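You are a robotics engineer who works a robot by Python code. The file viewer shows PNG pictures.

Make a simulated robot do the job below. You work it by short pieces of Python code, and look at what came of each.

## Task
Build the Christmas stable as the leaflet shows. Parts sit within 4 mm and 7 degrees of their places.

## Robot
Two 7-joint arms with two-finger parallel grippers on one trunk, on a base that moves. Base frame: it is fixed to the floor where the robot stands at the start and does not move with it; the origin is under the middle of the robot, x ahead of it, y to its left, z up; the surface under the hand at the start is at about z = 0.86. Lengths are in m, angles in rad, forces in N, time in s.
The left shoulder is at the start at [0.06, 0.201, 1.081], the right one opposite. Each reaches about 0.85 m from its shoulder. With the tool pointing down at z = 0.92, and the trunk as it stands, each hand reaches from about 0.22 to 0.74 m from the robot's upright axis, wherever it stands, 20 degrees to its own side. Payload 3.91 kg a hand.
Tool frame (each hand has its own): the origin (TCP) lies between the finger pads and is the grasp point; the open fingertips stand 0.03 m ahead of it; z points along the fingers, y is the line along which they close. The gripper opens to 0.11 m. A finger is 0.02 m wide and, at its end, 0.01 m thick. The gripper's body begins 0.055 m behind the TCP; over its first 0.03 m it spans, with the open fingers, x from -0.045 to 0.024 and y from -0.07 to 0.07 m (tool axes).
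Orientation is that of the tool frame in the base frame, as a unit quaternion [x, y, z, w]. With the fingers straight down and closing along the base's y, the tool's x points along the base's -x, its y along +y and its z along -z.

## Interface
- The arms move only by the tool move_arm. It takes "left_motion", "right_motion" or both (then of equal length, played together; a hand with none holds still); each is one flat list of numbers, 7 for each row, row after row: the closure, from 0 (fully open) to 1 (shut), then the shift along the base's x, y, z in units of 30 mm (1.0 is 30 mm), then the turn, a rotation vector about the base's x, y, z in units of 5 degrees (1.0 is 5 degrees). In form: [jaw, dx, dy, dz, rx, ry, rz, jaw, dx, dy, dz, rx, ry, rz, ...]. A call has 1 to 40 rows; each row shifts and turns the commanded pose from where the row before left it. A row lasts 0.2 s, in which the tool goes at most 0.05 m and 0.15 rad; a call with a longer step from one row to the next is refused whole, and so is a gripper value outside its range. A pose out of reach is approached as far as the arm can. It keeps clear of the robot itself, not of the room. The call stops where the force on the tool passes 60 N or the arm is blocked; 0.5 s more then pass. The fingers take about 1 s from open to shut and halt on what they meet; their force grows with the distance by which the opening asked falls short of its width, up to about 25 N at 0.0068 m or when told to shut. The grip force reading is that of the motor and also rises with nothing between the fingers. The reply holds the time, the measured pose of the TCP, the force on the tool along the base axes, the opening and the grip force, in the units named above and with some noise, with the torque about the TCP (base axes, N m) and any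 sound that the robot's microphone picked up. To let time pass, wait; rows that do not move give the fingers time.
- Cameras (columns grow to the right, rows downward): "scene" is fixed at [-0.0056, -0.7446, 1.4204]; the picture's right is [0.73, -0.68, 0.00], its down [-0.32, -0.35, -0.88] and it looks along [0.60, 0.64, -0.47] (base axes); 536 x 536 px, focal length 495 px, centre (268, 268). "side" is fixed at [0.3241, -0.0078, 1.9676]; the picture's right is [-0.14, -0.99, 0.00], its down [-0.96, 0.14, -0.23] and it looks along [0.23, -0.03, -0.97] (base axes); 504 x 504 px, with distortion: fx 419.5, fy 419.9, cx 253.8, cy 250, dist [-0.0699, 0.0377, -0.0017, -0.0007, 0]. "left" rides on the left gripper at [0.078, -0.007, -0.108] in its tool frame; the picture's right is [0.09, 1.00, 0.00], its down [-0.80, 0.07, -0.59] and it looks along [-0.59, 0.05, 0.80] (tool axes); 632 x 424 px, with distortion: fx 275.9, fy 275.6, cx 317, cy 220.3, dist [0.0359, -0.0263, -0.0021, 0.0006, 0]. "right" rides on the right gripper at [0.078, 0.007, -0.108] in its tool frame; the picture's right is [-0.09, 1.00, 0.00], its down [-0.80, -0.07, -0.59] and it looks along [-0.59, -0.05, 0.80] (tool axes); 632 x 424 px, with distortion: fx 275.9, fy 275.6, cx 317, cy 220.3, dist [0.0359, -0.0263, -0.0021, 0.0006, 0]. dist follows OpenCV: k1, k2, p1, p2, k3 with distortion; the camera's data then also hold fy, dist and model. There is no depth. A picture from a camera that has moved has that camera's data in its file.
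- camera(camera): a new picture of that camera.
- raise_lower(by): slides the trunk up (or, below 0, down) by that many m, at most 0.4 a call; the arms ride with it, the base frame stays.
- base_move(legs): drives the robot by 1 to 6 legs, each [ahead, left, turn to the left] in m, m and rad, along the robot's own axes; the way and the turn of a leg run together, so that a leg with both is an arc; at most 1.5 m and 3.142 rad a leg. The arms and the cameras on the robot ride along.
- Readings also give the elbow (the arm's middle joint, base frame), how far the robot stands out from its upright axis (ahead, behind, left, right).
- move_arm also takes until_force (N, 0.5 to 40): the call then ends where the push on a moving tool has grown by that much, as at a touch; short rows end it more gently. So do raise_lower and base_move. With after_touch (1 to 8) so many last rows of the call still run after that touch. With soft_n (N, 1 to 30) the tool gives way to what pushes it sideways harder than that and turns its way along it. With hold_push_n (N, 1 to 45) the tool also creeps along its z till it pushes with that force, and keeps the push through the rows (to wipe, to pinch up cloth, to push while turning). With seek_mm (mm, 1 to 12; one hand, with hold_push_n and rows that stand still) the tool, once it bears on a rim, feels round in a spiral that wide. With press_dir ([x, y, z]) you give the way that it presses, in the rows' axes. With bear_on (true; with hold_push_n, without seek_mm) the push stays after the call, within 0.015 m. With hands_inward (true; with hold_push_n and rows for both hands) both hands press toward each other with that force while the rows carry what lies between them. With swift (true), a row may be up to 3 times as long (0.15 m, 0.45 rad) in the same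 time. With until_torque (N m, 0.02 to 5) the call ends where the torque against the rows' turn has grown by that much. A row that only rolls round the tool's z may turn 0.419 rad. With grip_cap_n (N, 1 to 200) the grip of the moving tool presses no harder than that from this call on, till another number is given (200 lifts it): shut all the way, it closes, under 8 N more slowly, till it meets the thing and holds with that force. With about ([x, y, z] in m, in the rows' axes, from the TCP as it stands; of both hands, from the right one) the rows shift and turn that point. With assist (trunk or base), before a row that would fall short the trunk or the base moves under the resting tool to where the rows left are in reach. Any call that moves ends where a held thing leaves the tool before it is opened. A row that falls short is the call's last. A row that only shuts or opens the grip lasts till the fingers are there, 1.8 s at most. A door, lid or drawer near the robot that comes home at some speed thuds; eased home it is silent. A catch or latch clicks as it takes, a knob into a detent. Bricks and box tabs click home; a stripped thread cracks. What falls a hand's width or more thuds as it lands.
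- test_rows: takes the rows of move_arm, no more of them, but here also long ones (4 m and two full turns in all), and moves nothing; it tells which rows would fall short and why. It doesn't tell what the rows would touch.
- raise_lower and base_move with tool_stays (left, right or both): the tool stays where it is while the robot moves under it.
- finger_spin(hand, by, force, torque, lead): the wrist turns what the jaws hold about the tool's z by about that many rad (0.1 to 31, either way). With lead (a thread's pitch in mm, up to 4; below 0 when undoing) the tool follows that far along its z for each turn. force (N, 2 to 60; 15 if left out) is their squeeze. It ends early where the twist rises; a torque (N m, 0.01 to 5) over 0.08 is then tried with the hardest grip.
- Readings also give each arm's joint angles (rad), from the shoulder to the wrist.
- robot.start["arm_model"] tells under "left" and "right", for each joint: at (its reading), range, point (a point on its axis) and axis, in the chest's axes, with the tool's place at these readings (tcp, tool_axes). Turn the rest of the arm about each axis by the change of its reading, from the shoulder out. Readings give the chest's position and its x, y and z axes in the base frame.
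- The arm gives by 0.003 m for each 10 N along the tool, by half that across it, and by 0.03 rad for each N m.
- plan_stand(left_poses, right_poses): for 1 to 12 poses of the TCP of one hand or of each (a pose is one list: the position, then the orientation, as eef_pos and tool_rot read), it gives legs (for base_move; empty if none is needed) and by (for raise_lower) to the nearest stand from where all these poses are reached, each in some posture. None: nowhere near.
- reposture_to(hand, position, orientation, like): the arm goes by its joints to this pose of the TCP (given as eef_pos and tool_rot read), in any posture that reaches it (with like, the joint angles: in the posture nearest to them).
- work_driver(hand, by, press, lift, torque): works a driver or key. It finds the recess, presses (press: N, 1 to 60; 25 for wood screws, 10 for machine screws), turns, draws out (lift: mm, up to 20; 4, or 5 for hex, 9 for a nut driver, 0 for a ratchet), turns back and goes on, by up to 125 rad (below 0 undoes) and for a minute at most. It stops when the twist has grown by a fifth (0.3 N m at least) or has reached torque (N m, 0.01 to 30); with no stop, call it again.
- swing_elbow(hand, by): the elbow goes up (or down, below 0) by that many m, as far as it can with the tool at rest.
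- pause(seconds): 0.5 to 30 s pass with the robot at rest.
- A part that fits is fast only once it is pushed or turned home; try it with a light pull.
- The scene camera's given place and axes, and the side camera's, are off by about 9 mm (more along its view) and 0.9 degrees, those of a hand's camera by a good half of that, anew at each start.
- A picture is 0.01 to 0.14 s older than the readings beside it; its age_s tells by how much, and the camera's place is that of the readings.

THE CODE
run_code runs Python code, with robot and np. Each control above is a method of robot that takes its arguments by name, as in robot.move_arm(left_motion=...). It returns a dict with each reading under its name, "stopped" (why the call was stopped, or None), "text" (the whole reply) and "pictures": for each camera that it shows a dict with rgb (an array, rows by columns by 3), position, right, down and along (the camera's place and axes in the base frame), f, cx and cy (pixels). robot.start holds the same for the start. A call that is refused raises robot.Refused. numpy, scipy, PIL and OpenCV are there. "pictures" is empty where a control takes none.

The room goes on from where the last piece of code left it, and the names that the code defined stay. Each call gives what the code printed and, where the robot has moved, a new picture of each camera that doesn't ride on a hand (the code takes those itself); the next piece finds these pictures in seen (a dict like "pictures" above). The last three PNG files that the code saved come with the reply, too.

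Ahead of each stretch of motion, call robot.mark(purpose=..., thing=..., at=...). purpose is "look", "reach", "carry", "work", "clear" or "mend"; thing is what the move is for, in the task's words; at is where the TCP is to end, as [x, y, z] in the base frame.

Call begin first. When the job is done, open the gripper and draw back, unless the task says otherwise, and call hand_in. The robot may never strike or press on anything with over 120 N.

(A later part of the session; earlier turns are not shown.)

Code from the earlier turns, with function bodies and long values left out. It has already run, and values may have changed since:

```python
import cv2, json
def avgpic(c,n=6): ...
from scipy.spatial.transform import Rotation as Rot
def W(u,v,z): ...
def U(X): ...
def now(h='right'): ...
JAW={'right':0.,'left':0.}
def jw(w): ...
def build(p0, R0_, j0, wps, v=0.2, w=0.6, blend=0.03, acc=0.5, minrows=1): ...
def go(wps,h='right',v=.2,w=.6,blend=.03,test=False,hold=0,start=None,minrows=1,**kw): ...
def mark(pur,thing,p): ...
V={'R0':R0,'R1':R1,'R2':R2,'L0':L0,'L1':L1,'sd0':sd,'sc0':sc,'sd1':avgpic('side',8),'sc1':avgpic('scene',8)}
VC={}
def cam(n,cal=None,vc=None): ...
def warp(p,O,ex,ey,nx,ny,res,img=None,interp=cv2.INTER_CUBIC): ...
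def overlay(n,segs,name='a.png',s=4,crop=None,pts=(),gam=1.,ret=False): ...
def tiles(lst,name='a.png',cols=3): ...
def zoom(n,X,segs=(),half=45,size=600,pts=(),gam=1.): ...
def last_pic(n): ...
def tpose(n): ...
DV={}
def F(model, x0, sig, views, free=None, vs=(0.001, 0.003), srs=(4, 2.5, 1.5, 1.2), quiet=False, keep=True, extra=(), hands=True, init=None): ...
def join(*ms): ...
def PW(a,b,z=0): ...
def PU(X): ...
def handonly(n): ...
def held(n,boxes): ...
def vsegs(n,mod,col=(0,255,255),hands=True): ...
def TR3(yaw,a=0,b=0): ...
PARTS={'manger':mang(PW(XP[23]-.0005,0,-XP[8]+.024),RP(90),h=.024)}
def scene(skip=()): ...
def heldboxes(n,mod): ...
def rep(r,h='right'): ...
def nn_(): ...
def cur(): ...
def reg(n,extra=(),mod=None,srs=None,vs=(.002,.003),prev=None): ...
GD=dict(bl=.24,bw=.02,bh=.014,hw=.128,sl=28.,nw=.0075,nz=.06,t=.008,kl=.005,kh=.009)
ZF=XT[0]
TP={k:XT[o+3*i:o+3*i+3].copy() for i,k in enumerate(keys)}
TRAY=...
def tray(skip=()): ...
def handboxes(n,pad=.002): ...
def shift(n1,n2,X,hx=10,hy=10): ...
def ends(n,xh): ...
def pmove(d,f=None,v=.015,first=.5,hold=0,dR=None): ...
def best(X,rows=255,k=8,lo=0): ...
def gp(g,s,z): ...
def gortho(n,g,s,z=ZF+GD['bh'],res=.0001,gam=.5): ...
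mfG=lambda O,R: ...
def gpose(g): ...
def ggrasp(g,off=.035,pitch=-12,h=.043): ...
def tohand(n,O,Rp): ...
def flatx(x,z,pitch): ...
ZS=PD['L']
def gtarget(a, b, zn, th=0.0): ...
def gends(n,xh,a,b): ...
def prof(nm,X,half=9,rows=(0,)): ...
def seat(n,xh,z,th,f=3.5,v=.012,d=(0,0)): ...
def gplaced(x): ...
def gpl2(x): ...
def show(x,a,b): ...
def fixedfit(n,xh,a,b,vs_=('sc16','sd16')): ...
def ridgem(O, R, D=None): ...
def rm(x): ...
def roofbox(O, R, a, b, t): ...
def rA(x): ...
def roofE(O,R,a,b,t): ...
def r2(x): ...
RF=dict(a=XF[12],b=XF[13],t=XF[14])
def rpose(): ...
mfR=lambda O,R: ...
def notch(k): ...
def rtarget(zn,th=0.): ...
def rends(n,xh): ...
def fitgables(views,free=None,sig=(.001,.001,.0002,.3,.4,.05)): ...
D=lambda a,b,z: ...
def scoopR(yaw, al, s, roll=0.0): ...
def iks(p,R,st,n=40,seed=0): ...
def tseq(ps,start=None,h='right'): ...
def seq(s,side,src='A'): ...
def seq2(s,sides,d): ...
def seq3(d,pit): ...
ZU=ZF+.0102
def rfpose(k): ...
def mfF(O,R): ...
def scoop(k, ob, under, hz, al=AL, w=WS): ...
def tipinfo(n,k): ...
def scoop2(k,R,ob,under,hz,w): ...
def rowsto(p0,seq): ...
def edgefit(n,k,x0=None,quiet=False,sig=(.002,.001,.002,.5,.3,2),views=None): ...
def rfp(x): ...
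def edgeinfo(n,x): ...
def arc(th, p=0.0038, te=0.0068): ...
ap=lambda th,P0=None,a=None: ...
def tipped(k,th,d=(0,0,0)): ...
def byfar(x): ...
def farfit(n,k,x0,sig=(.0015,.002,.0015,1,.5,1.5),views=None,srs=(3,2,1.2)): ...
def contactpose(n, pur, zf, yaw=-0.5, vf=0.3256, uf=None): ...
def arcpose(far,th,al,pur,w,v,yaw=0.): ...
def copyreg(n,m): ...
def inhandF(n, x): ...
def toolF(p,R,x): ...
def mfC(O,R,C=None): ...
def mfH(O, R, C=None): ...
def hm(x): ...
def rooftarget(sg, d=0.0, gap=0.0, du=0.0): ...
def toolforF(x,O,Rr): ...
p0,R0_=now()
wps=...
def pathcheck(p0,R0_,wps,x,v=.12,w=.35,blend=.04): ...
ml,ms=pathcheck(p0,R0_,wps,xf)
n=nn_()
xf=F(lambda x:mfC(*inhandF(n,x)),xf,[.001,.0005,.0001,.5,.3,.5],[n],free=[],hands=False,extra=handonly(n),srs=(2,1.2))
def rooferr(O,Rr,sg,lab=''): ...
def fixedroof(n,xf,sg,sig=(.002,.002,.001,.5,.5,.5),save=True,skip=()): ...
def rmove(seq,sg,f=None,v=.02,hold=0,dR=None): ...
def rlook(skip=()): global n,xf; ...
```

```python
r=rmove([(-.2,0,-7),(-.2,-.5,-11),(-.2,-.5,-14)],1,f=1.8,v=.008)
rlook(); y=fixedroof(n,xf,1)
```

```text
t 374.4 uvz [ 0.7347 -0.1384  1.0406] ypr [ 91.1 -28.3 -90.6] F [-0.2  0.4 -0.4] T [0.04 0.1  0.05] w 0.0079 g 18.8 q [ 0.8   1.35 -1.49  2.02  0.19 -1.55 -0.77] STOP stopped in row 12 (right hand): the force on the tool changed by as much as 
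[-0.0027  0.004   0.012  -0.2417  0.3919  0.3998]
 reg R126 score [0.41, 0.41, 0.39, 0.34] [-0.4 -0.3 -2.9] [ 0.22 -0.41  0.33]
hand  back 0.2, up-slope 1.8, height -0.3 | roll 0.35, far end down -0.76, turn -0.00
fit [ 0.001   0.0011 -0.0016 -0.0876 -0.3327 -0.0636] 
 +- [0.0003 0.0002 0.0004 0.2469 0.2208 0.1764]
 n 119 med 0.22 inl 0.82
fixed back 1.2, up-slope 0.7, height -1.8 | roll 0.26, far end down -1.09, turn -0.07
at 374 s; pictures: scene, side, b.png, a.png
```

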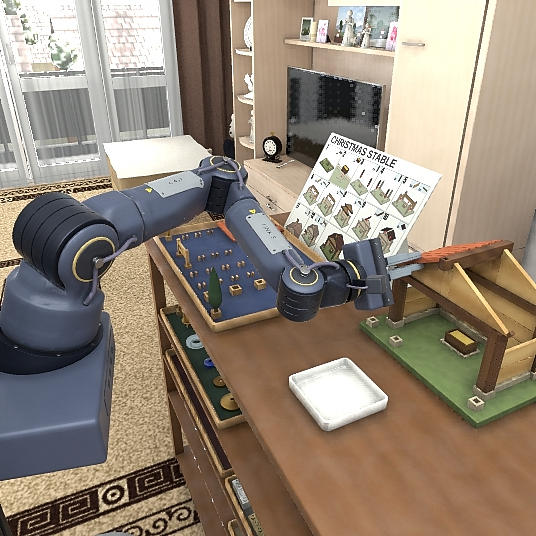

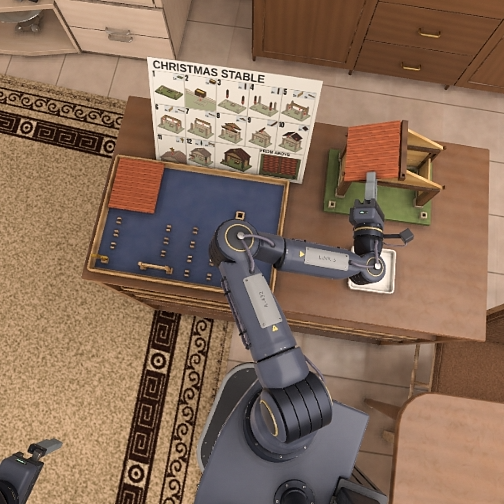

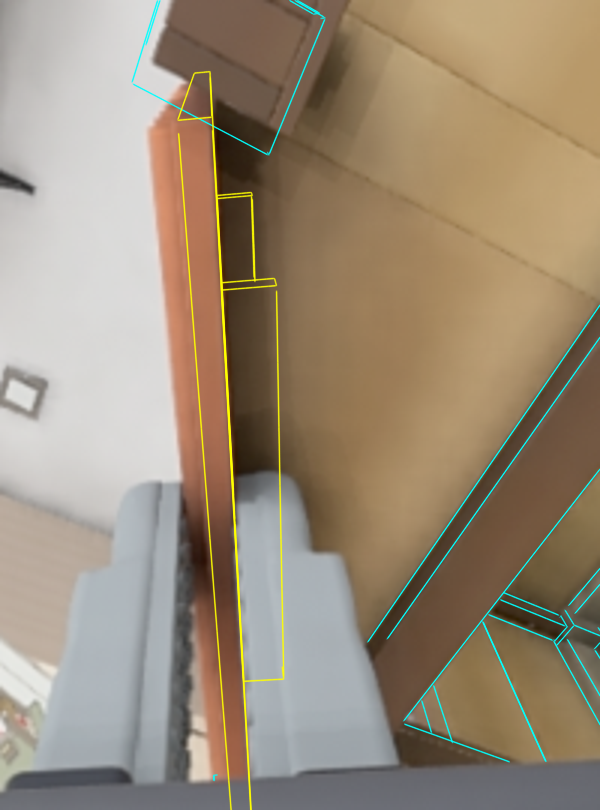

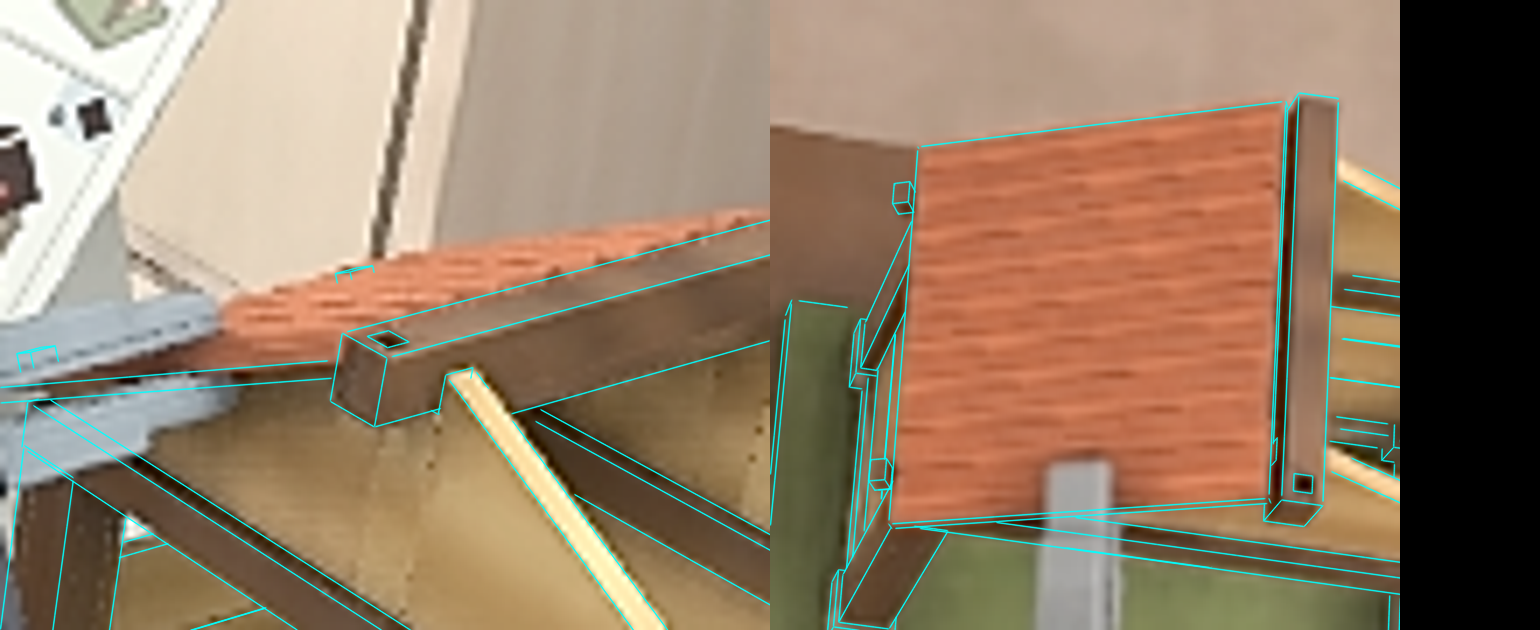

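```python
def shifts(a,b,a2,b2):
    for nm,X in dict(ridgeF=PW(-.072,-.003,.172),apexF=PW(-.055,-.03,.16),stopFR=PW(-.055,-.129,.115),postFR=PW(-.06,-.115,.08),tsock=PW(-.089,-.125,0),slopeB=PW(.055,-.02,.168)).items():
        print(nm,'scene',shift(a,b,X,6,6),'side',shift(a2,b2,X,5,5))
shifts('scS','sc22','sdS','sd22')
copyreg(n,'R125'); a=overlay(n,vsegs(n,scene()),s=2,crop=(280,0,632,270),gam=.7,ret=True); b=overlay('R125',vsegs('R125',scene()),s=2,crop=(280,0,632,270),gam=.7,ret=True); tiles([a,b],cols=2)
```

```text
ridgeF scene [-0.22  0.21] side [0.07 0.11]
apexF scene [ 0.25 -0.22] side [-0.11 -0.28]
stopFR scene [0.23 0.18] side [ 0.13 -0.04]
postFR scene [0.11 0.35] side [-0.1   0.02]
tsock scene [ 0.02 -0.01] side [-0.01  0.02]
slopeB scene [0.1  0.02] side [ 0.   -0.01]
at 374 s; pictures: a.png
```

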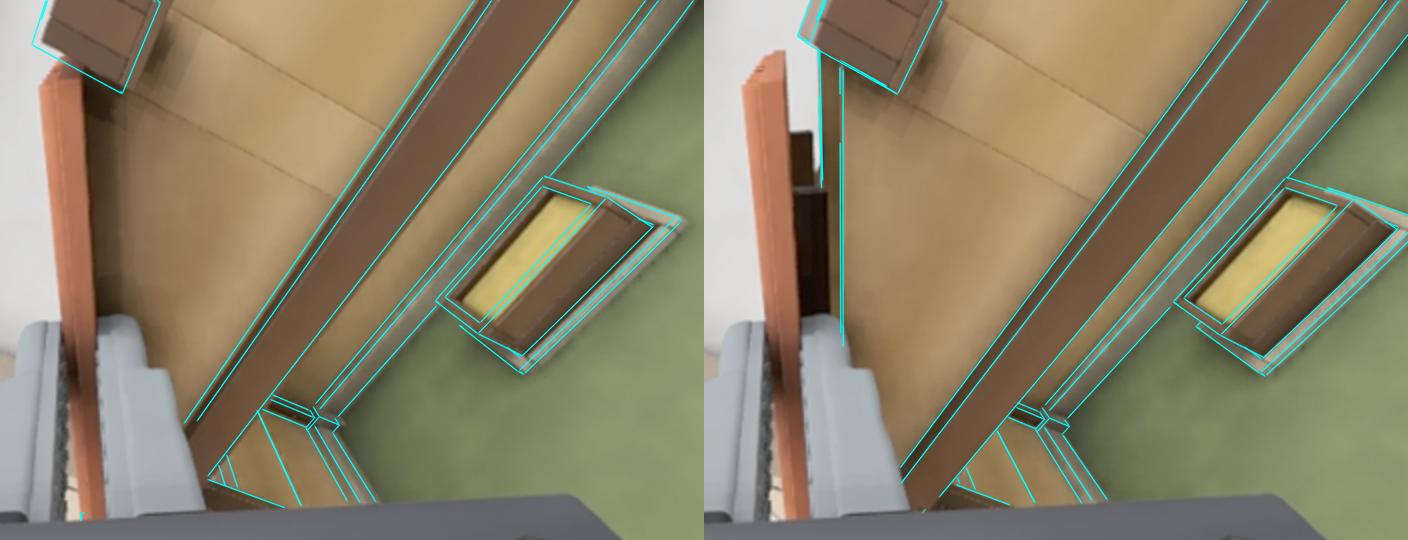

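```python
mark('clear','first roof plate',now()[0]+W(-.05,0,0))
rows=[]
for w_ in(.008,.012,.016,.018): rows+=[jw(w_),0,0,0,0,0,0]
r=robot.move_arm(right_motion=[float(x) for x in rows+[jw(.018),0,0,0,0,0,0]]); JAW['right']=jw(.018); rep(r,'right')
n=nn_(); last_pic(n); copyreg(n,'R125')
def fitplaced(sg,y0=np.zeros(6),views=('sc22','sd22'),skip=()):
    V['sc22']=avgpic('scene',10); copyreg('sc22','scS'); V['sd22']=avgpic('side',10); copyreg('sd22','sdS')
    O,Rr=rooftarget(sg,0,.001); pf=lambda y:(O+Rr@y[:3],Rr@Rot.from_rotvec(np.radians(y[3:])).as_matrix())
    y=F(lambda y:mfC(*pf(y)),y0,(.002,.002,.001,.5,.5,.5),list(views),free=[],extra=scene(skip)[2]+handboxes(cur(),.001)[:5],srs=(2,1.5,1.2)); rooferr(*pf(y),sg,'fixed'); return mfC(*pf(y))
M=fitplaced(1); O=rooftarget(1)[0]
tiles([overlay(n,[],s=2,crop=(230,0,450,270),gam=.7,ret=True),zoom('sc22',O,[],half=(55,40),size=740,gam=.8),zoom('sd22',O,vsegs('sd22',M),half=(45,45),size=540,gam=.8)],cols=3)
```

```text
t 376.5 uvz [ 0.7344 -0.1403  1.0403] ypr [ 90.8 -28.2 -90.9] F [ 0.9 -0.8  0.2] T [-0.    0.01 -0.01] w 0.0177 g 0.1 q [ 0.81  1.35 -1.49  2.02  0.19 -1.56 -0.77]  
fit [-0.0005  0.0008  0.0003 -0.121  -0.0445 -0.0541] 
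 +- [0.0003 0.0002 0.0003 0.2229 0.2158 0.1754]
 n 127 med 0.23 inl 0.9
fixed back -0.5, up-slope 0.2, height 0.3 | roll -0.12, far end down -0.04, turn -0.05
at 377 s; pictures: scene, side
```

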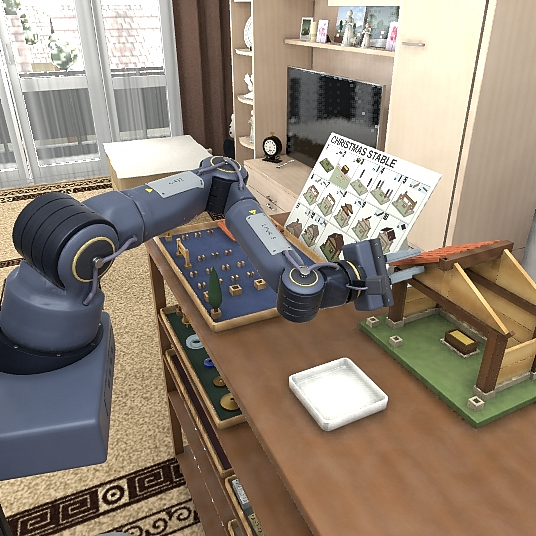

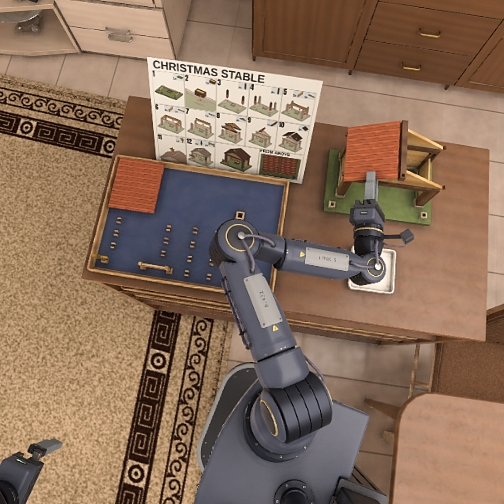

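```python
PARTS['roofL']=M
p,R=tpose(n)
def toolview(nm,p,R,ax,off=0.,res=.0005):
    # plane through the tool axis; picture's right = tool z, down = ax (0: x, 1: y)
    im=warp(cam(nm),p+R[:,2]*-.30+R[:,ax]*-.11+R[:,1-ax]*off,R[:,2],R[:,ax],int(.34/res),int(.22/res),res); im=(255*(im/255.)**.7).astype(np.uint8)
    for a in np.arange(-.30,.04,.02):
        for b in np.arange(-.10,.11,.02): cv2.circle(im,(int(round((a+.30)/res)),int(round((b+.11)/res))),1,(0,255,255),-1)
        cv2.putText(im,'%d'%round(a*100),(int((a+.30)/res)-8,12),0,.35,(255,255,255),1)
    for b in np.arange(-.10,.11,.02): cv2.putText(im,'%d'%round(b*100),(2,int((b+.11)/res)+4),0,.35,(255,255,255),1)
    return im
tiles([toolview('sc22',p,R,1),toolview('sd22',p,R,0),toolview('sc19',*tpose('R104'),0),toolview('sc14',*tpose('R88'),1)],cols=2)
print(best(W(.485,.507,.93),k=8))
```

```text
[(0.198, 'R4', -81, 54), (0.514, 'R1', -88, 54)]
at 377 s; pictures: a.png
```

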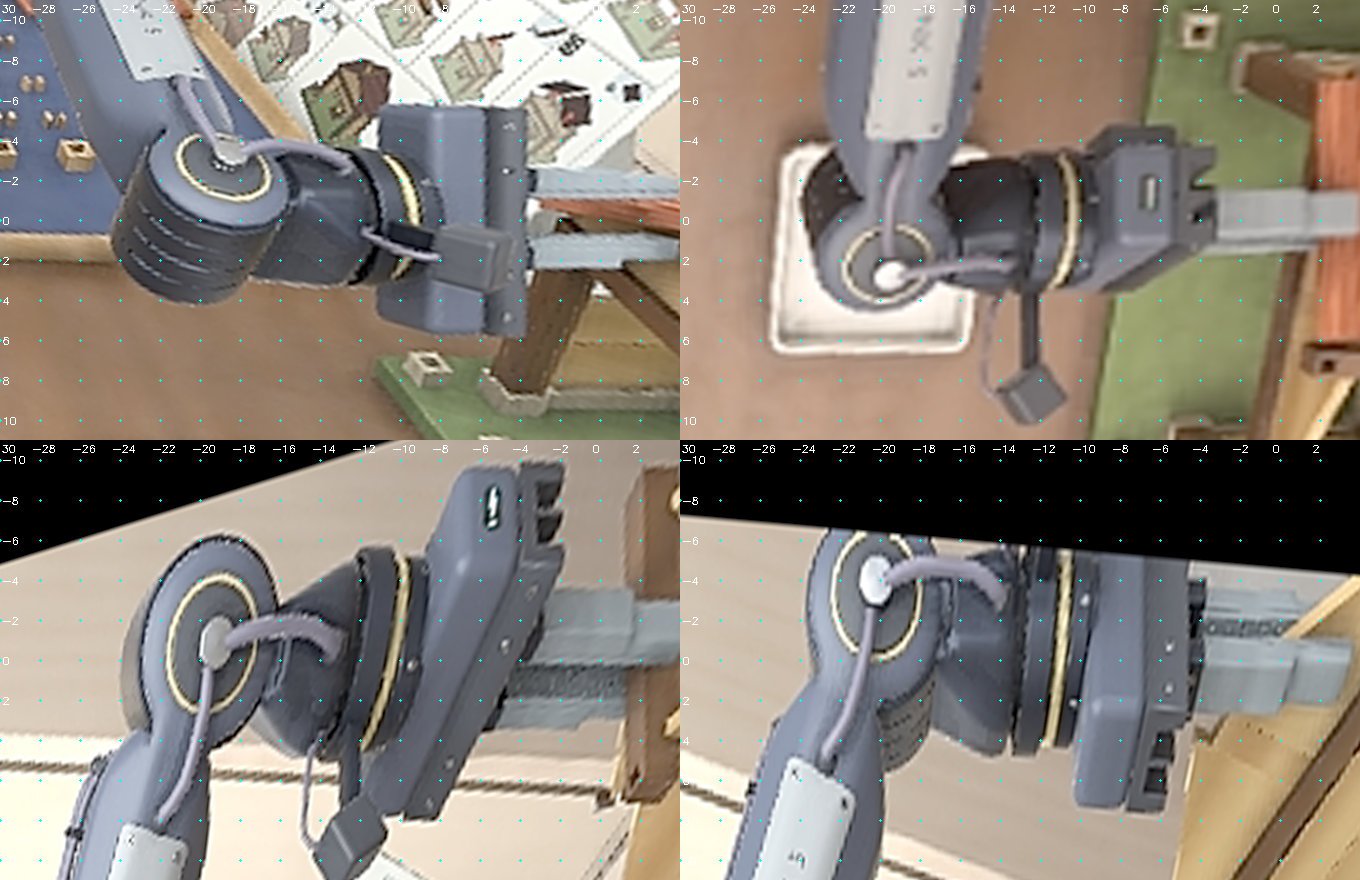

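```python
TRAY.pop('A'); AL=45.; w2=.030; Rg_=scoopR(0.,AL,-1); OB=-.004
pre=scoop2('B',Rg_,OB,-.006,.012,w2)
p0,R0_=now()
wps=[(p0-R0_[:,2]*.035,R0_,None),(W(.665,.0,1.10),scoopR(.5,8,-1,-14),jw(w2)),(W(.63,.33,1.06),scoopR(0,38,-1),None),(pre+[0,0,.075],Rg_,None),(pre,Rg_,None)]
go(wps,v=.2,w=.55,blend=.02,test=True)
r=go(wps[:1],v=.08) if False else None
mark('reach','second roof plate',scoop2('B',Rg_,OB,.01,.006,w2))
r=go(wps,v=.18,w=.55,blend=.015,hold=2)
n=nn_(); last_pic(n); reg(n,mod=tray()); tipinfo(n,'B')
x=F(lambda x:mfF(W(x[0],x[1],x[2]),TR3(x[3])),TP['B'][:4],[.001,.001,.0005,.3],[n],free=[],extra=tray(skip=['B'])[2],srs=(2,1.2)); print(TP['B'])
overlay(n,vsegs(n,tray()),'a.png',s=2,crop=(0,0,632,270),gam=.7)
```

```text
22 every row is in reach
t 382.4 uvz [0.6199 0.4687 0.9151] ypr [ 90.1  -0.1 -44.4] F [-0.9  0.1 -0.4] T [-0.01  0.03  0.06] w 0.0298 g 0.1 q [-0.19  1.36 -1.13  1.14 -0.01  0.54 -0.26]  
 reg R128 score [0.67, 0.66, 0.66, 0.66] [ 1.5  2.  -2. ] [-0.12 -0.03 -0.25]
 tip under -3.9 along edge -2.3, corner over floor 10.9; edge: from pad -2.4, purchase -7.9; tilt 45.5 roll 0.2
fit [ 0.7101  0.4728  0.874  -0.0341] 
 +- [0.0004 0.     0.0005 0.0331]
 n 128 med 0.29 inl 0.8
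[ 0.7102  0.4729  0.8739 -0.0492  0.      0.    ]
at 382 s; pictures: scene, side, a.png
```

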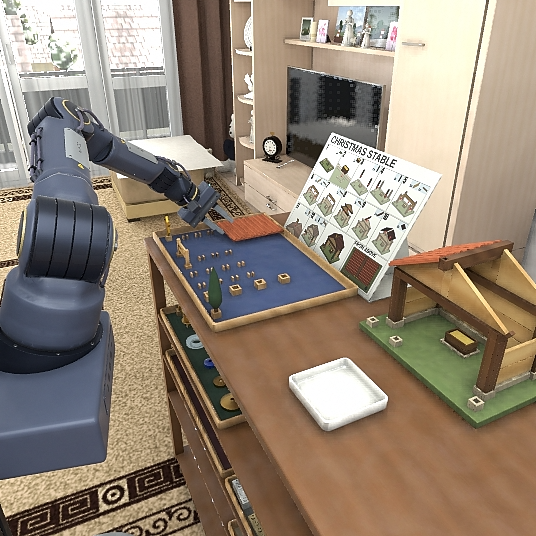

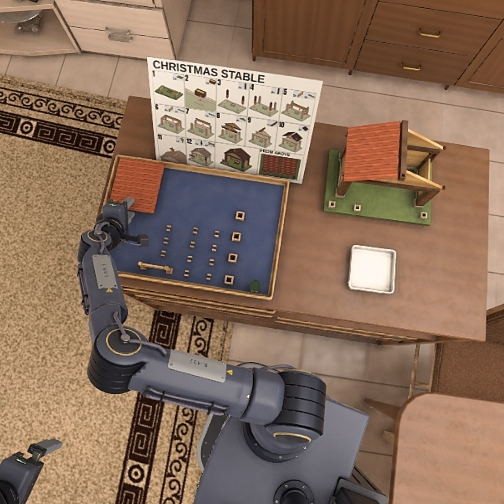

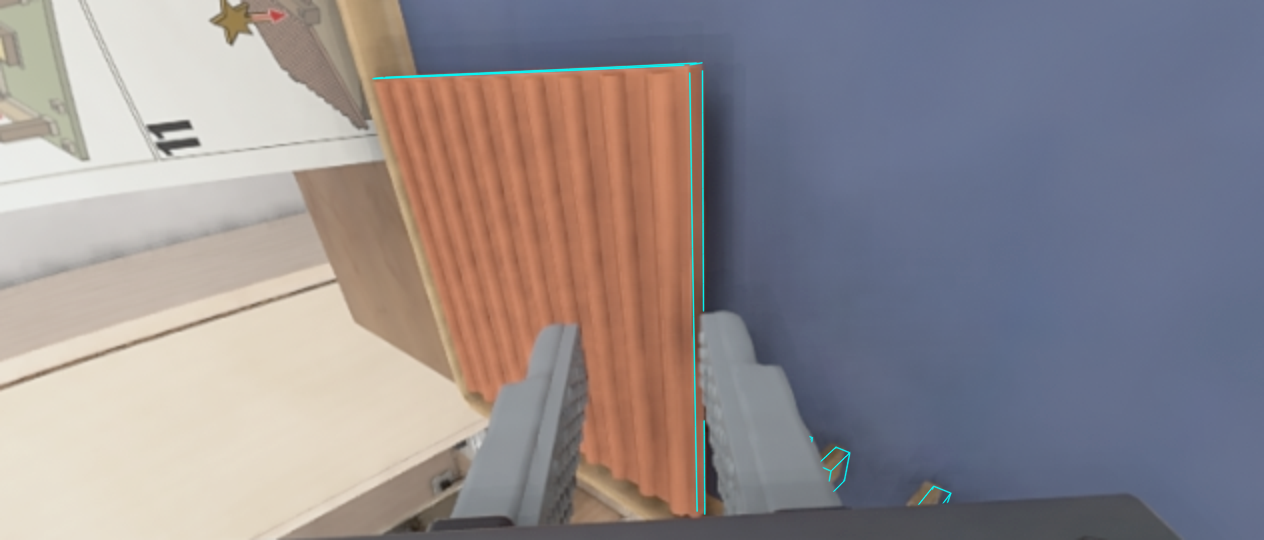

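```python
V['scL']=avgpic('scene',12); copyreg('scL','scS'); V['sdL']=avgpic('side',12); copyreg('sdL','sdS')
p0,R0_=tpose(n); c=scoop2('B',R0_,OB,-.0045,-.002,w2)
r=go([(c+[0,0,.006],R0_,None),(c,R0_,None)],v=.009,start=(p0,R0_),blend=.002,until_force=1.5)
n=nn_(); last_pic(n); reg(n,mod=tray()); tipinfo(n,'B')
```

```text
t 384.9 uvz [0.6202 0.4691 0.9049] ypr [ 90.1  -0.2 -44.5] F [-0.   0.1  0.4] T [ 0.01  0.06 -0.02] w 0.0298 g 0.0 q [-0.18  1.38 -1.12  1.13 -0.01  0.53 -0.24] STOP stopped in row 10 (right hand): the force on the tool changed by as much as 
 reg R129 score [0.71, 0.71, 0.71, 0.71] [ 0.8  1.1 -2.6] [-0.03 -0.04 -0.37]
 tip under -4.2 along edge -2.8, corner over floor 0.1; edge: from pad 5.5, purchase -0.5; tilt 45.5 roll 0.2
at 385 s; pictures: scene, side
```

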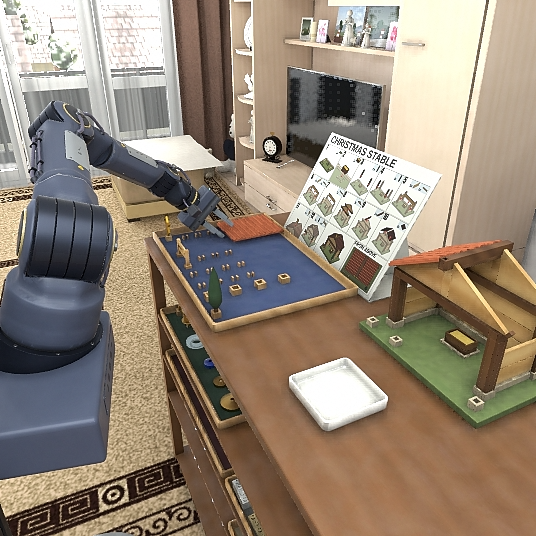

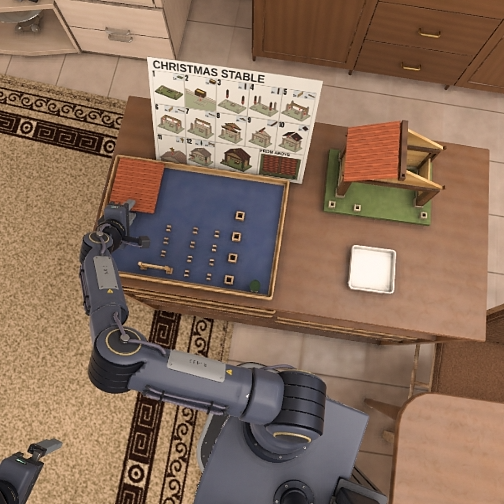

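```python
p0,R0_=now(); aA=TR3(0.)[:,0]
mark('work','second roof plate',W(.646,.469,.965))
r=go([(p0+[0,0,.0011],R0_,None),(p0+aA*.0075+[0,0,.0012],R0_,None),(p0+aA*.0105+[0,0,.002],R0_,None),(p0+aA*.0145+[0,0,.005],R0_,None)],v=.007,start=(p0,R0_),blend=.0005,until_force=4)
n=nn_(); last_pic(n); copyreg(n,'R129'); VC[n]=VC[n]+np.r_[W(-.0012,0,.0012),0,0,0]; DV[n]=DV[n]+[-.0012,0,.0012,0,0,0]
V['sc21']=avgpic('scene',10); V['sd21']=avgpic('side',10); tipinfo(n,'B')
for pur in(.005,.009,.013):
    x0=contactpose(n,pur,ZU-.001,yaw=0,vf=.4728); print(x0); XB=farfit(n,'B',x0,sig=(.001,.001,.001,.5,.3,.5),srs=(1.5,1.2))
```

```text
t 388.0 uvz [0.6339 0.4681 0.9096] ypr [ 90.1  -0.2 -44.3] F [-0.4  1.   0. ] T [ 0.    0.02 -0.02] w 0.03 g 0.3 q [-0.15  1.36 -1.12  1.1  -0.02  0.54 -0.26]  
 tip under 8.1 along edge -3.8, corner over floor 6.0; edge: from pad -7.5, purchase 4.0; tilt 45.6 roll 0.2
[0.7893 0.4728 0.8729 0.     0.     2.685 ]
fit [ 0.7878  0.4716  0.8724 -0.5764 -0.2281  3.4865] 
 +- [0.0003 0.0001 0.0004 0.0445 0.1186 0.1652]
 n 219 med 0.38 inl 0.59
 edge: from pad 0.0 purchase 7.1 along -4.0; rel. angle 42.1, rel. yaw 0.3
[0.7864 0.4728 0.8729 0.     0.     3.7839]
fit [ 0.7868  0.4716  0.8724 -0.5506 -0.0847  3.8844] 
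 +- [0.0003 0.0001 0.0004 0.0419 0.1145 0.1689]
 n 224 med 0.39 inl 0.58
 edge: from pad 0.1 purchase 8.6 along -3.9; rel. angle 41.7, rel. yaw 0.2
[0.7834 0.4728 0.8729 0.     0.     4.8841]
fit [ 0.7829  0.4719  0.871  -0.3535  0.3265  5.956 ] 
 +- [0.0003 0.0001 0.0004 0.0483 0.1095 0.1926]
 n 214 med 0.38 inl 0.62
 edge: from pad 0.5 purchase 13.8 along -3.6; rel. angle 39.7, rel. yaw 0.0
at 388 s; pictures: scene, side, a.png
```

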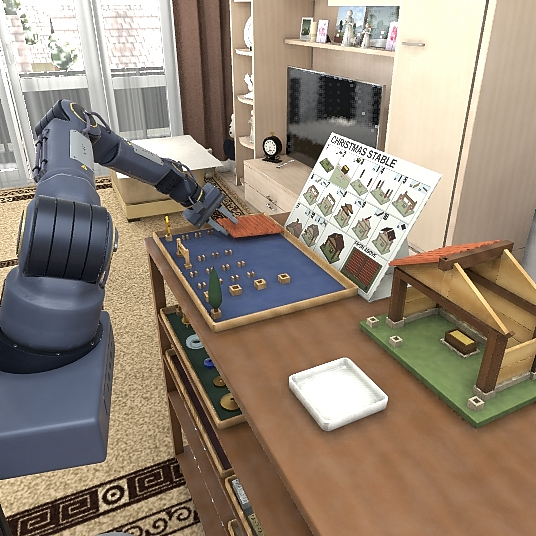

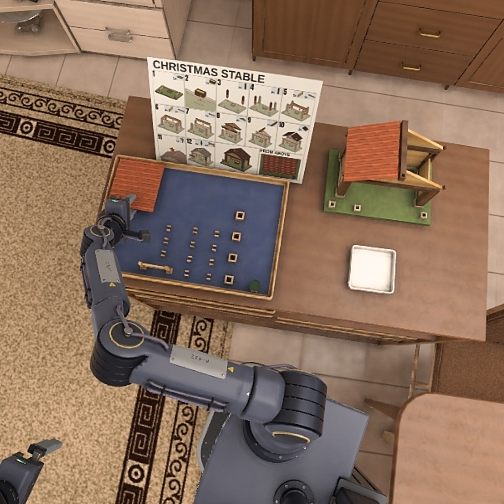

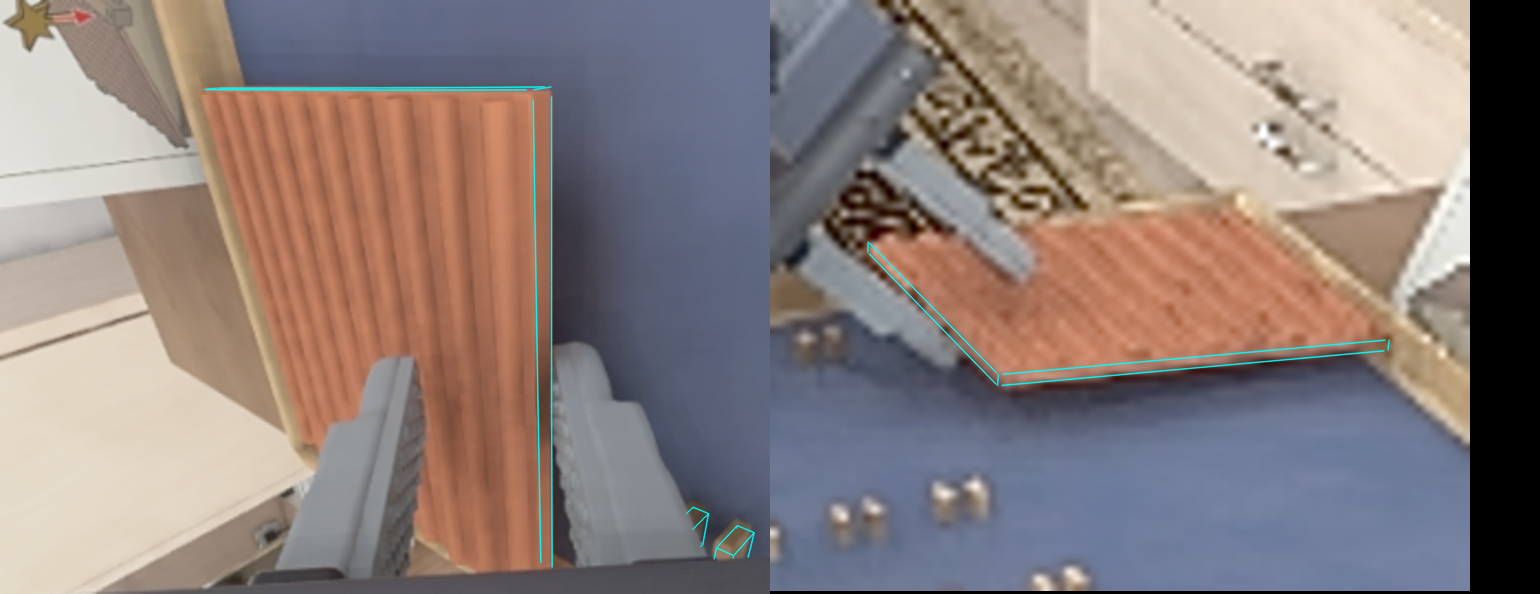

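```python
p0,R0_=tpose(n); vv=U(p0)[1]; nref=n
x0=contactpose(n,.0105,ZU-.002); far=(x0[0],x0[2]); print(far)
wps=[(*arcpose(far,th,al,.0108,.030,vv-dv,-.2),None) for th,al,dv in[(9,44,.0005),(13,42.5,.001),(18,40.5,.0015)]]
far2=(far[0]-.0054,.8647)
wps+=[(*arcpose(far2,th,al,pur,.030,vv-.002,-.3),None) for th,al,pur in[(25.5,38,.014),(30,35,.011)]]
print([U(w_[0]-p0).round(4) for w_ in wps])
r=go(wps,v=.028,w=.11,start=(p0,R0_),blend=.004,until_force=4)
n=nn_(); last_pic(n); copyreg(n,nref)
V['sc21']=avgpic('scene',10); V['sd21']=avgpic('side',10)
for pur in(.015,.008,.0115):
    x0=contactpose(n,pur,ZF+.0015,yaw=-.3,vf=.470); print(x0); XB=farfit(n,'B',x0,sig=(.0015,.002,.001,1,.5,.7),srs=(2,1.2))
```

```text
(np.float64(0.785188893340242), np.float64(0.8719291430101966))
[array([ 0.0009, -0.0005,  0.0111]), array([ 0.0022, -0.001 ,  0.0213]), array([ 0.0049, -0.0015,  0.0337]), array([ 0.0082, -0.002 ,  0.0424]), array([ 0.0101, -0.002 ,  0.0542])]
t 391.2 uvz [0.6441 0.4658 0.9642] ypr [ 90.2  -0.  -55.3] F [-0.9  0.3 -0.4] T [-0.01 -0.    0.  ] w 0.0297 g 0.2 q [-0.25  1.4  -1.29  1.18 -0.07  0.5  -0.16]  
[ 0.7755  0.47    0.8652 -0.3     0.     30.9842]
fit [ 0.7763  0.4705  0.866   0.0266  0.5537 30.8377] 
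 +- [0.0007 0.0004 0.0005 0.2001 0.142  0.2298]
 n 116 med 0.3 inl 0.65
 edge: from pad 0.7 purchase 14.8 along -3.7; rel. angle 3.9, rel. yaw -0.2
[ 0.7836  0.47    0.8652 -0.3     0.     29.2166]
fit [ 0.7827  0.4693  0.8659 -0.6403  0.1789 29.2678] 
 +- [0.0006 0.0003 0.0004 0.182  0.1353 0.1732]
 n 114 med 0.21 inl 0.71
 edge: from pad 0.2 purchase 9.1 along -4.0; rel. angle 5.4, rel. yaw 0.4
[ 0.7796  0.47    0.8652 -0.3     0.     30.0964]
fit [ 0.7798  0.4696  0.8664 -0.4248  0.2895 29.8691] 
 +- [0.0007 0.0004 0.0005 0.193  0.1414 0.1858]
 n 118 med 0.32 inl 0.6
 edge: from pad 0.4 purchase 12.0 along -3.8; rel. angle 4.8, rel. yaw 0.2
at 391 s; pictures: scene, side, a.png
```

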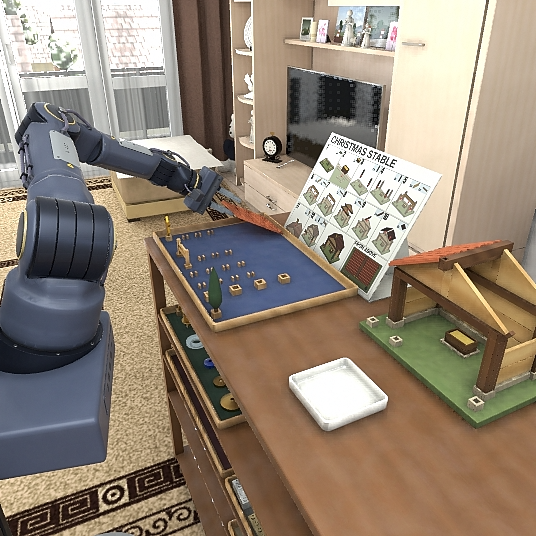

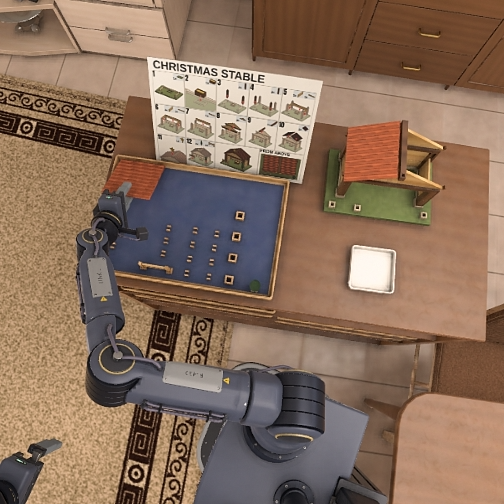

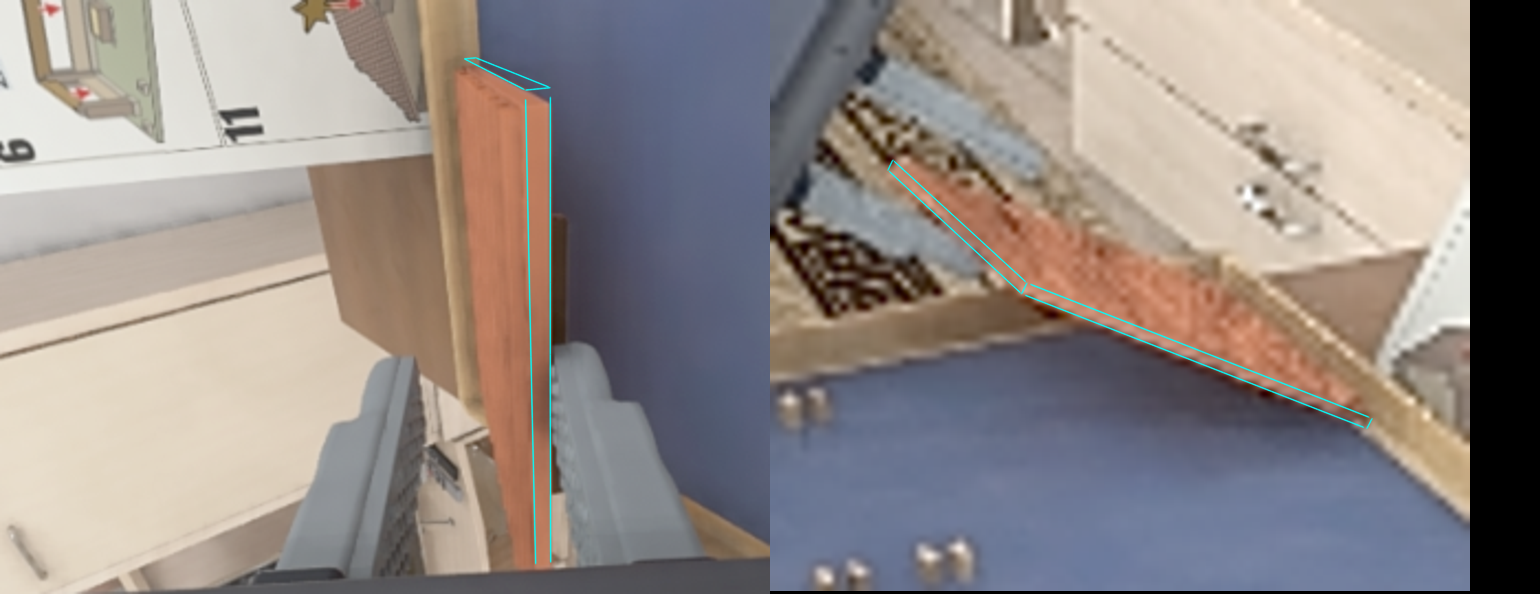

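```python
rows=[]
for w_ in(.025,.02,.015,.01,.006): rows+=[jw(w_),0,0,0,0,0,0]
rows+=[1.,0,0,0,0,0,0]
r=robot.move_arm(right_motion=[float(x) for x in rows]); JAW['right']=1.; rep(r,'right'); assert .0065<r['right_gripper_width']<.009
n=nn_(); last_pic(n); copyreg(n,nref)
xf=F(lambda x:mfC(*inhandF(n,x)),[-.006,.004,.012,0,.3,.3],[.002,.0005,.0001,.5,.3,.7],[n],free=[],hands=False,extra=handonly(n),srs=(3,2,1.2))
overlay(n,vsegs(n,mfC(*inhandF(n,xf)),(255,255,0),hands=False),'a.png',s=2.5,crop=(250,0,400,270),gam=.7)
ph,Rh=toolforF(xf,*rooftarget(-1,.03,.002)); p0,R0_=now()
wps=[(p0+W(-.006,-.001,.025),R0_,None),(p0+W(-.02,-.035,.078),scoopR(-.2,22,-1),None),(W(.635,.25,1.10),scoopR(0,10,-1,0),None),(W(.67,.0,1.125),scoopR(.5,2,-1,6),None),(W(.71,-.20,1.13),scoopR(.9,0,-1,19),None),(ph+W(-.006,-.003,.025),scoopR(.9,0,-1,27),None),(ph,Rh,None)]
pathcheck(p0,R0_,wps[:],xf,blend=.03); pathcheck(*wps[1][:2],wps[2:],xf,blend=.03)
go(wps,v=.12,w=.33,blend=.03,test=True)
```

```text
t 394.1 uvz [0.6434 0.4666 0.9647] ypr [ 90.1   0.3 -55.4] F [ 0.   0.2 -0.3] T [-0.03  0.   -0.03] w 0.0079 g 19.5 q [-0.25  1.4  -1.29  1.18 -0.07  0.5  -0.15]  
fit [-0.0062  0.0041  0.012  -0.2886  0.3385  0.3797] 
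 +- [0.0001 0.     0.0001 0.1687 0.0448 0.0253]
 n 206 med 0.22 inl 0.83
leaflet 0.011 slope 0.029 40
leaflet 0.065 slope 0.029 35
40 every row is in reach
at 394 s; pictures: scene, side, a.png
```

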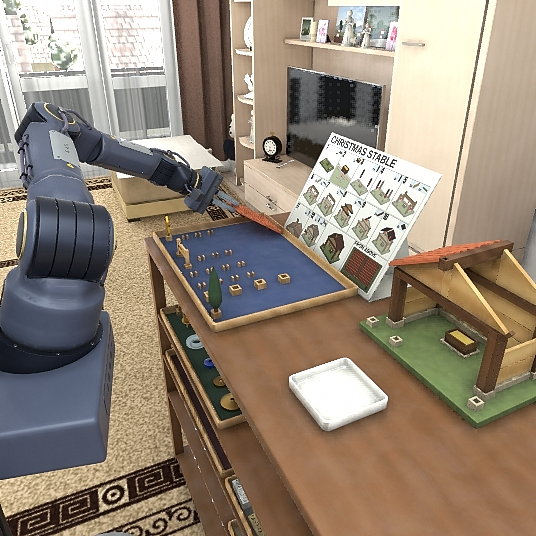

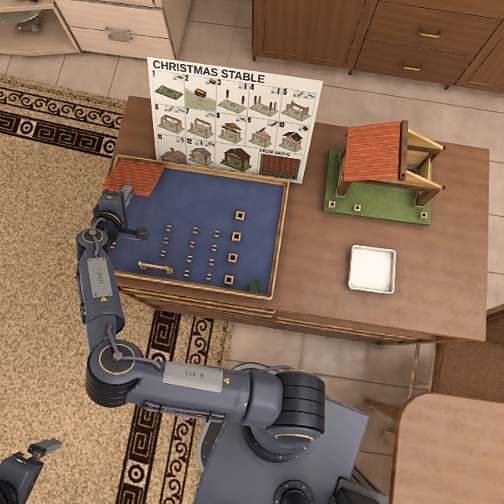

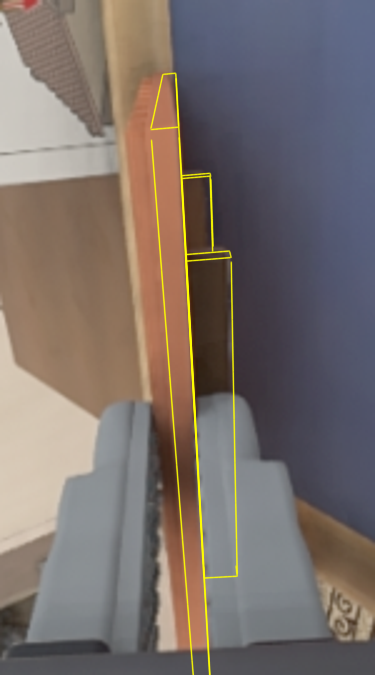

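```python
mark('carry','second roof plate',toolforF(xf,*rooftarget(-1))[0])
r=go(wps,v=.12,w=.33,blend=.03)
n=nn_(); last_pic(n)
xf=F(lambda x:mfC(*inhandF(n,x)),xf,[.001,.0005,.0001,.5,.3,.5],[n],free=[],hands=False,extra=handonly(n),srs=(2,1.2))
held(n,heldboxes(n,mfC(*inhandF(n,xf)))); reg(n,mod=scene())
overlay(n,vsegs(n,scene())+vsegs(n,mfC(*inhandF(n,xf)),(255,255,0),hands=False),'b.png',s=2.2,crop=(220,0,632,270),gam=.7)
F(lambda x:scene(),[],[],['scL'],vs=(.003,.003),srs=(2,1.2),quiet=True); F(lambda x:scene(),[],[],['sdL'],vs=(.003,.003),srs=(2,1.2),quiet=True); print(DV['scL'],DV['scS'],DV['sdL'],DV['sdS'])
y=fixedroof(n,xf,-1)
```

```text
t 402.6 uvz [ 0.7379 -0.291   1.0575] ypr [ 90.8  27.7 -90.1] F [-0.5  0.3 -0.5] T [-0.01  0.08  0.  ] w 0.0079 g 19.1 q [ 1.28  1.22 -1.4   1.72  0.   -1.68  0.22]  
fit [-0.0061  0.004   0.012  -0.4968  0.4729  0.5273] 
 +- [0.0001 0.     0.0001 0.0826 0.0384 0.0229]
 n 260 med 0.29 inl 0.74
 reg R133 score [0.41, 0.41, 0.41, 0.35] [-1.8  1.1 -0.8] [ 0.27 -0.36 -0.07]
[ 0.0003  0.0004  0.0007 -0.0012 -0.0041  0.0013] [-0.0001  0.      0.0011 -0.0015 -0.0041  0.0006] [ 0.0006  0.0002  0.0003 -0.0041 -0.004  -0.0011] [ 0.001  -0.0001 -0.0004 -0.0051 -0.0049 -0.0011]
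hand  back -0.7, up-slope -1.3, height 26.2 | roll 0.38, far end down 0.06, turn -0.49
fit [ 0.0028  0.0002 -0.0002 -0.8601  0.157  -0.2638] 
 +- [0.0003 0.0001 0.0003 0.174  0.1342 0.1297]
 n 121 med 0.15 inl 0.78
fixed back 2.1, up-slope -1.1, height 25.9 | roll -0.48, far end down 0.22, turn -0.75
at 403 s; pictures: scene, side, b.png, a.png
```

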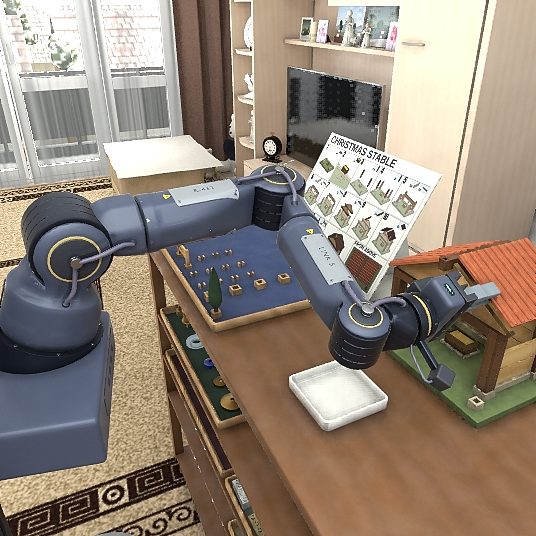

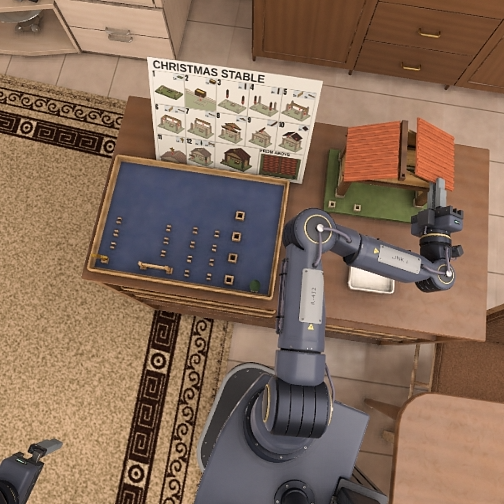

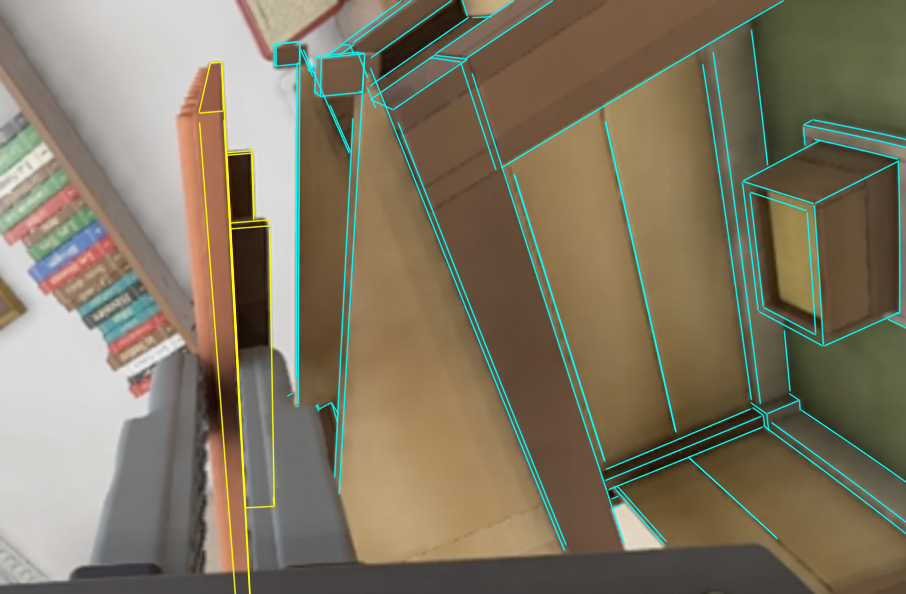

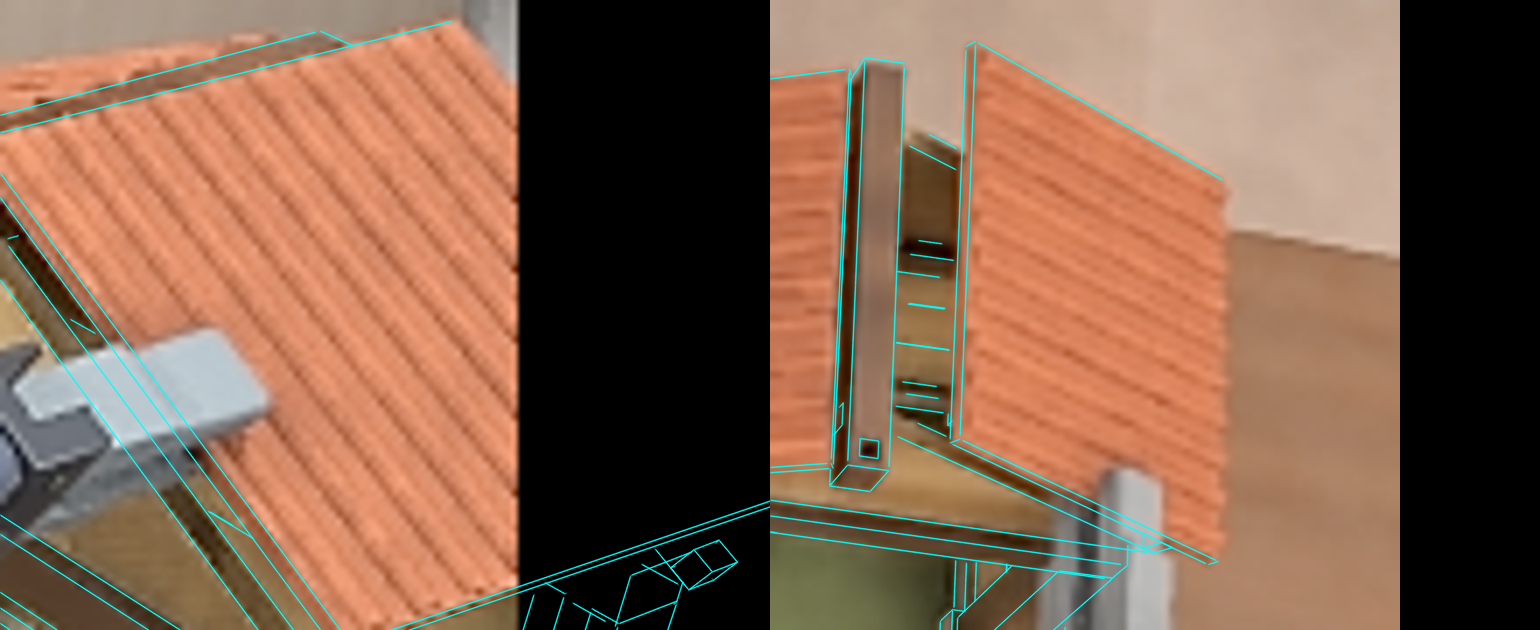

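```python
print(U(ph),U(now()[0]))
xf[2]=.010
r=rmove([(-1.7,3.0,-5),(-1.7,3.0,-14)],-1,v=.022,hold=1,dR=[0,0,.45])
rlook(); y=fixedroof(n,xf,-1)
```

```text
[ 0.7368 -0.2896  1.0614] [ 0.7379 -0.291   1.0575]
t 405.1 uvz [ 0.7353 -0.2807  1.0488] ypr [ 91.5  27.5 -90.6] F [-0.2  0.4 -1. ] T [-0.01  0.13 -0.02] w 0.0079 g 18.9 q [ 1.26  1.23 -1.39  1.74  0.02 -1.7   0.19]  
[-0.0058  0.0039  0.01   -0.3105  0.4796  0.5404]
 reg R134 score [0.41, 0.41, 0.34, 0.31] [-1.4  1.  -0.3] [ 0.1  -0.28  0.07]
hand  back -0.8, up-slope 5.0, height 14.1 | roll -0.03, far end down 0.02, turn 0.42
fit [ 0.0003 -0.0006 -0.0006 -0.685   0.0612 -0.4519] 
 +- [0.0003 0.0001 0.0003 0.1609 0.1331 0.1286]
 n 138 med 0.14 inl 0.83
fixed back -0.5, up-slope 4.4, height 13.5 | roll -0.71, far end down 0.08, turn -0.03
at 405 s; pictures: scene, side, b.png, a.png
```

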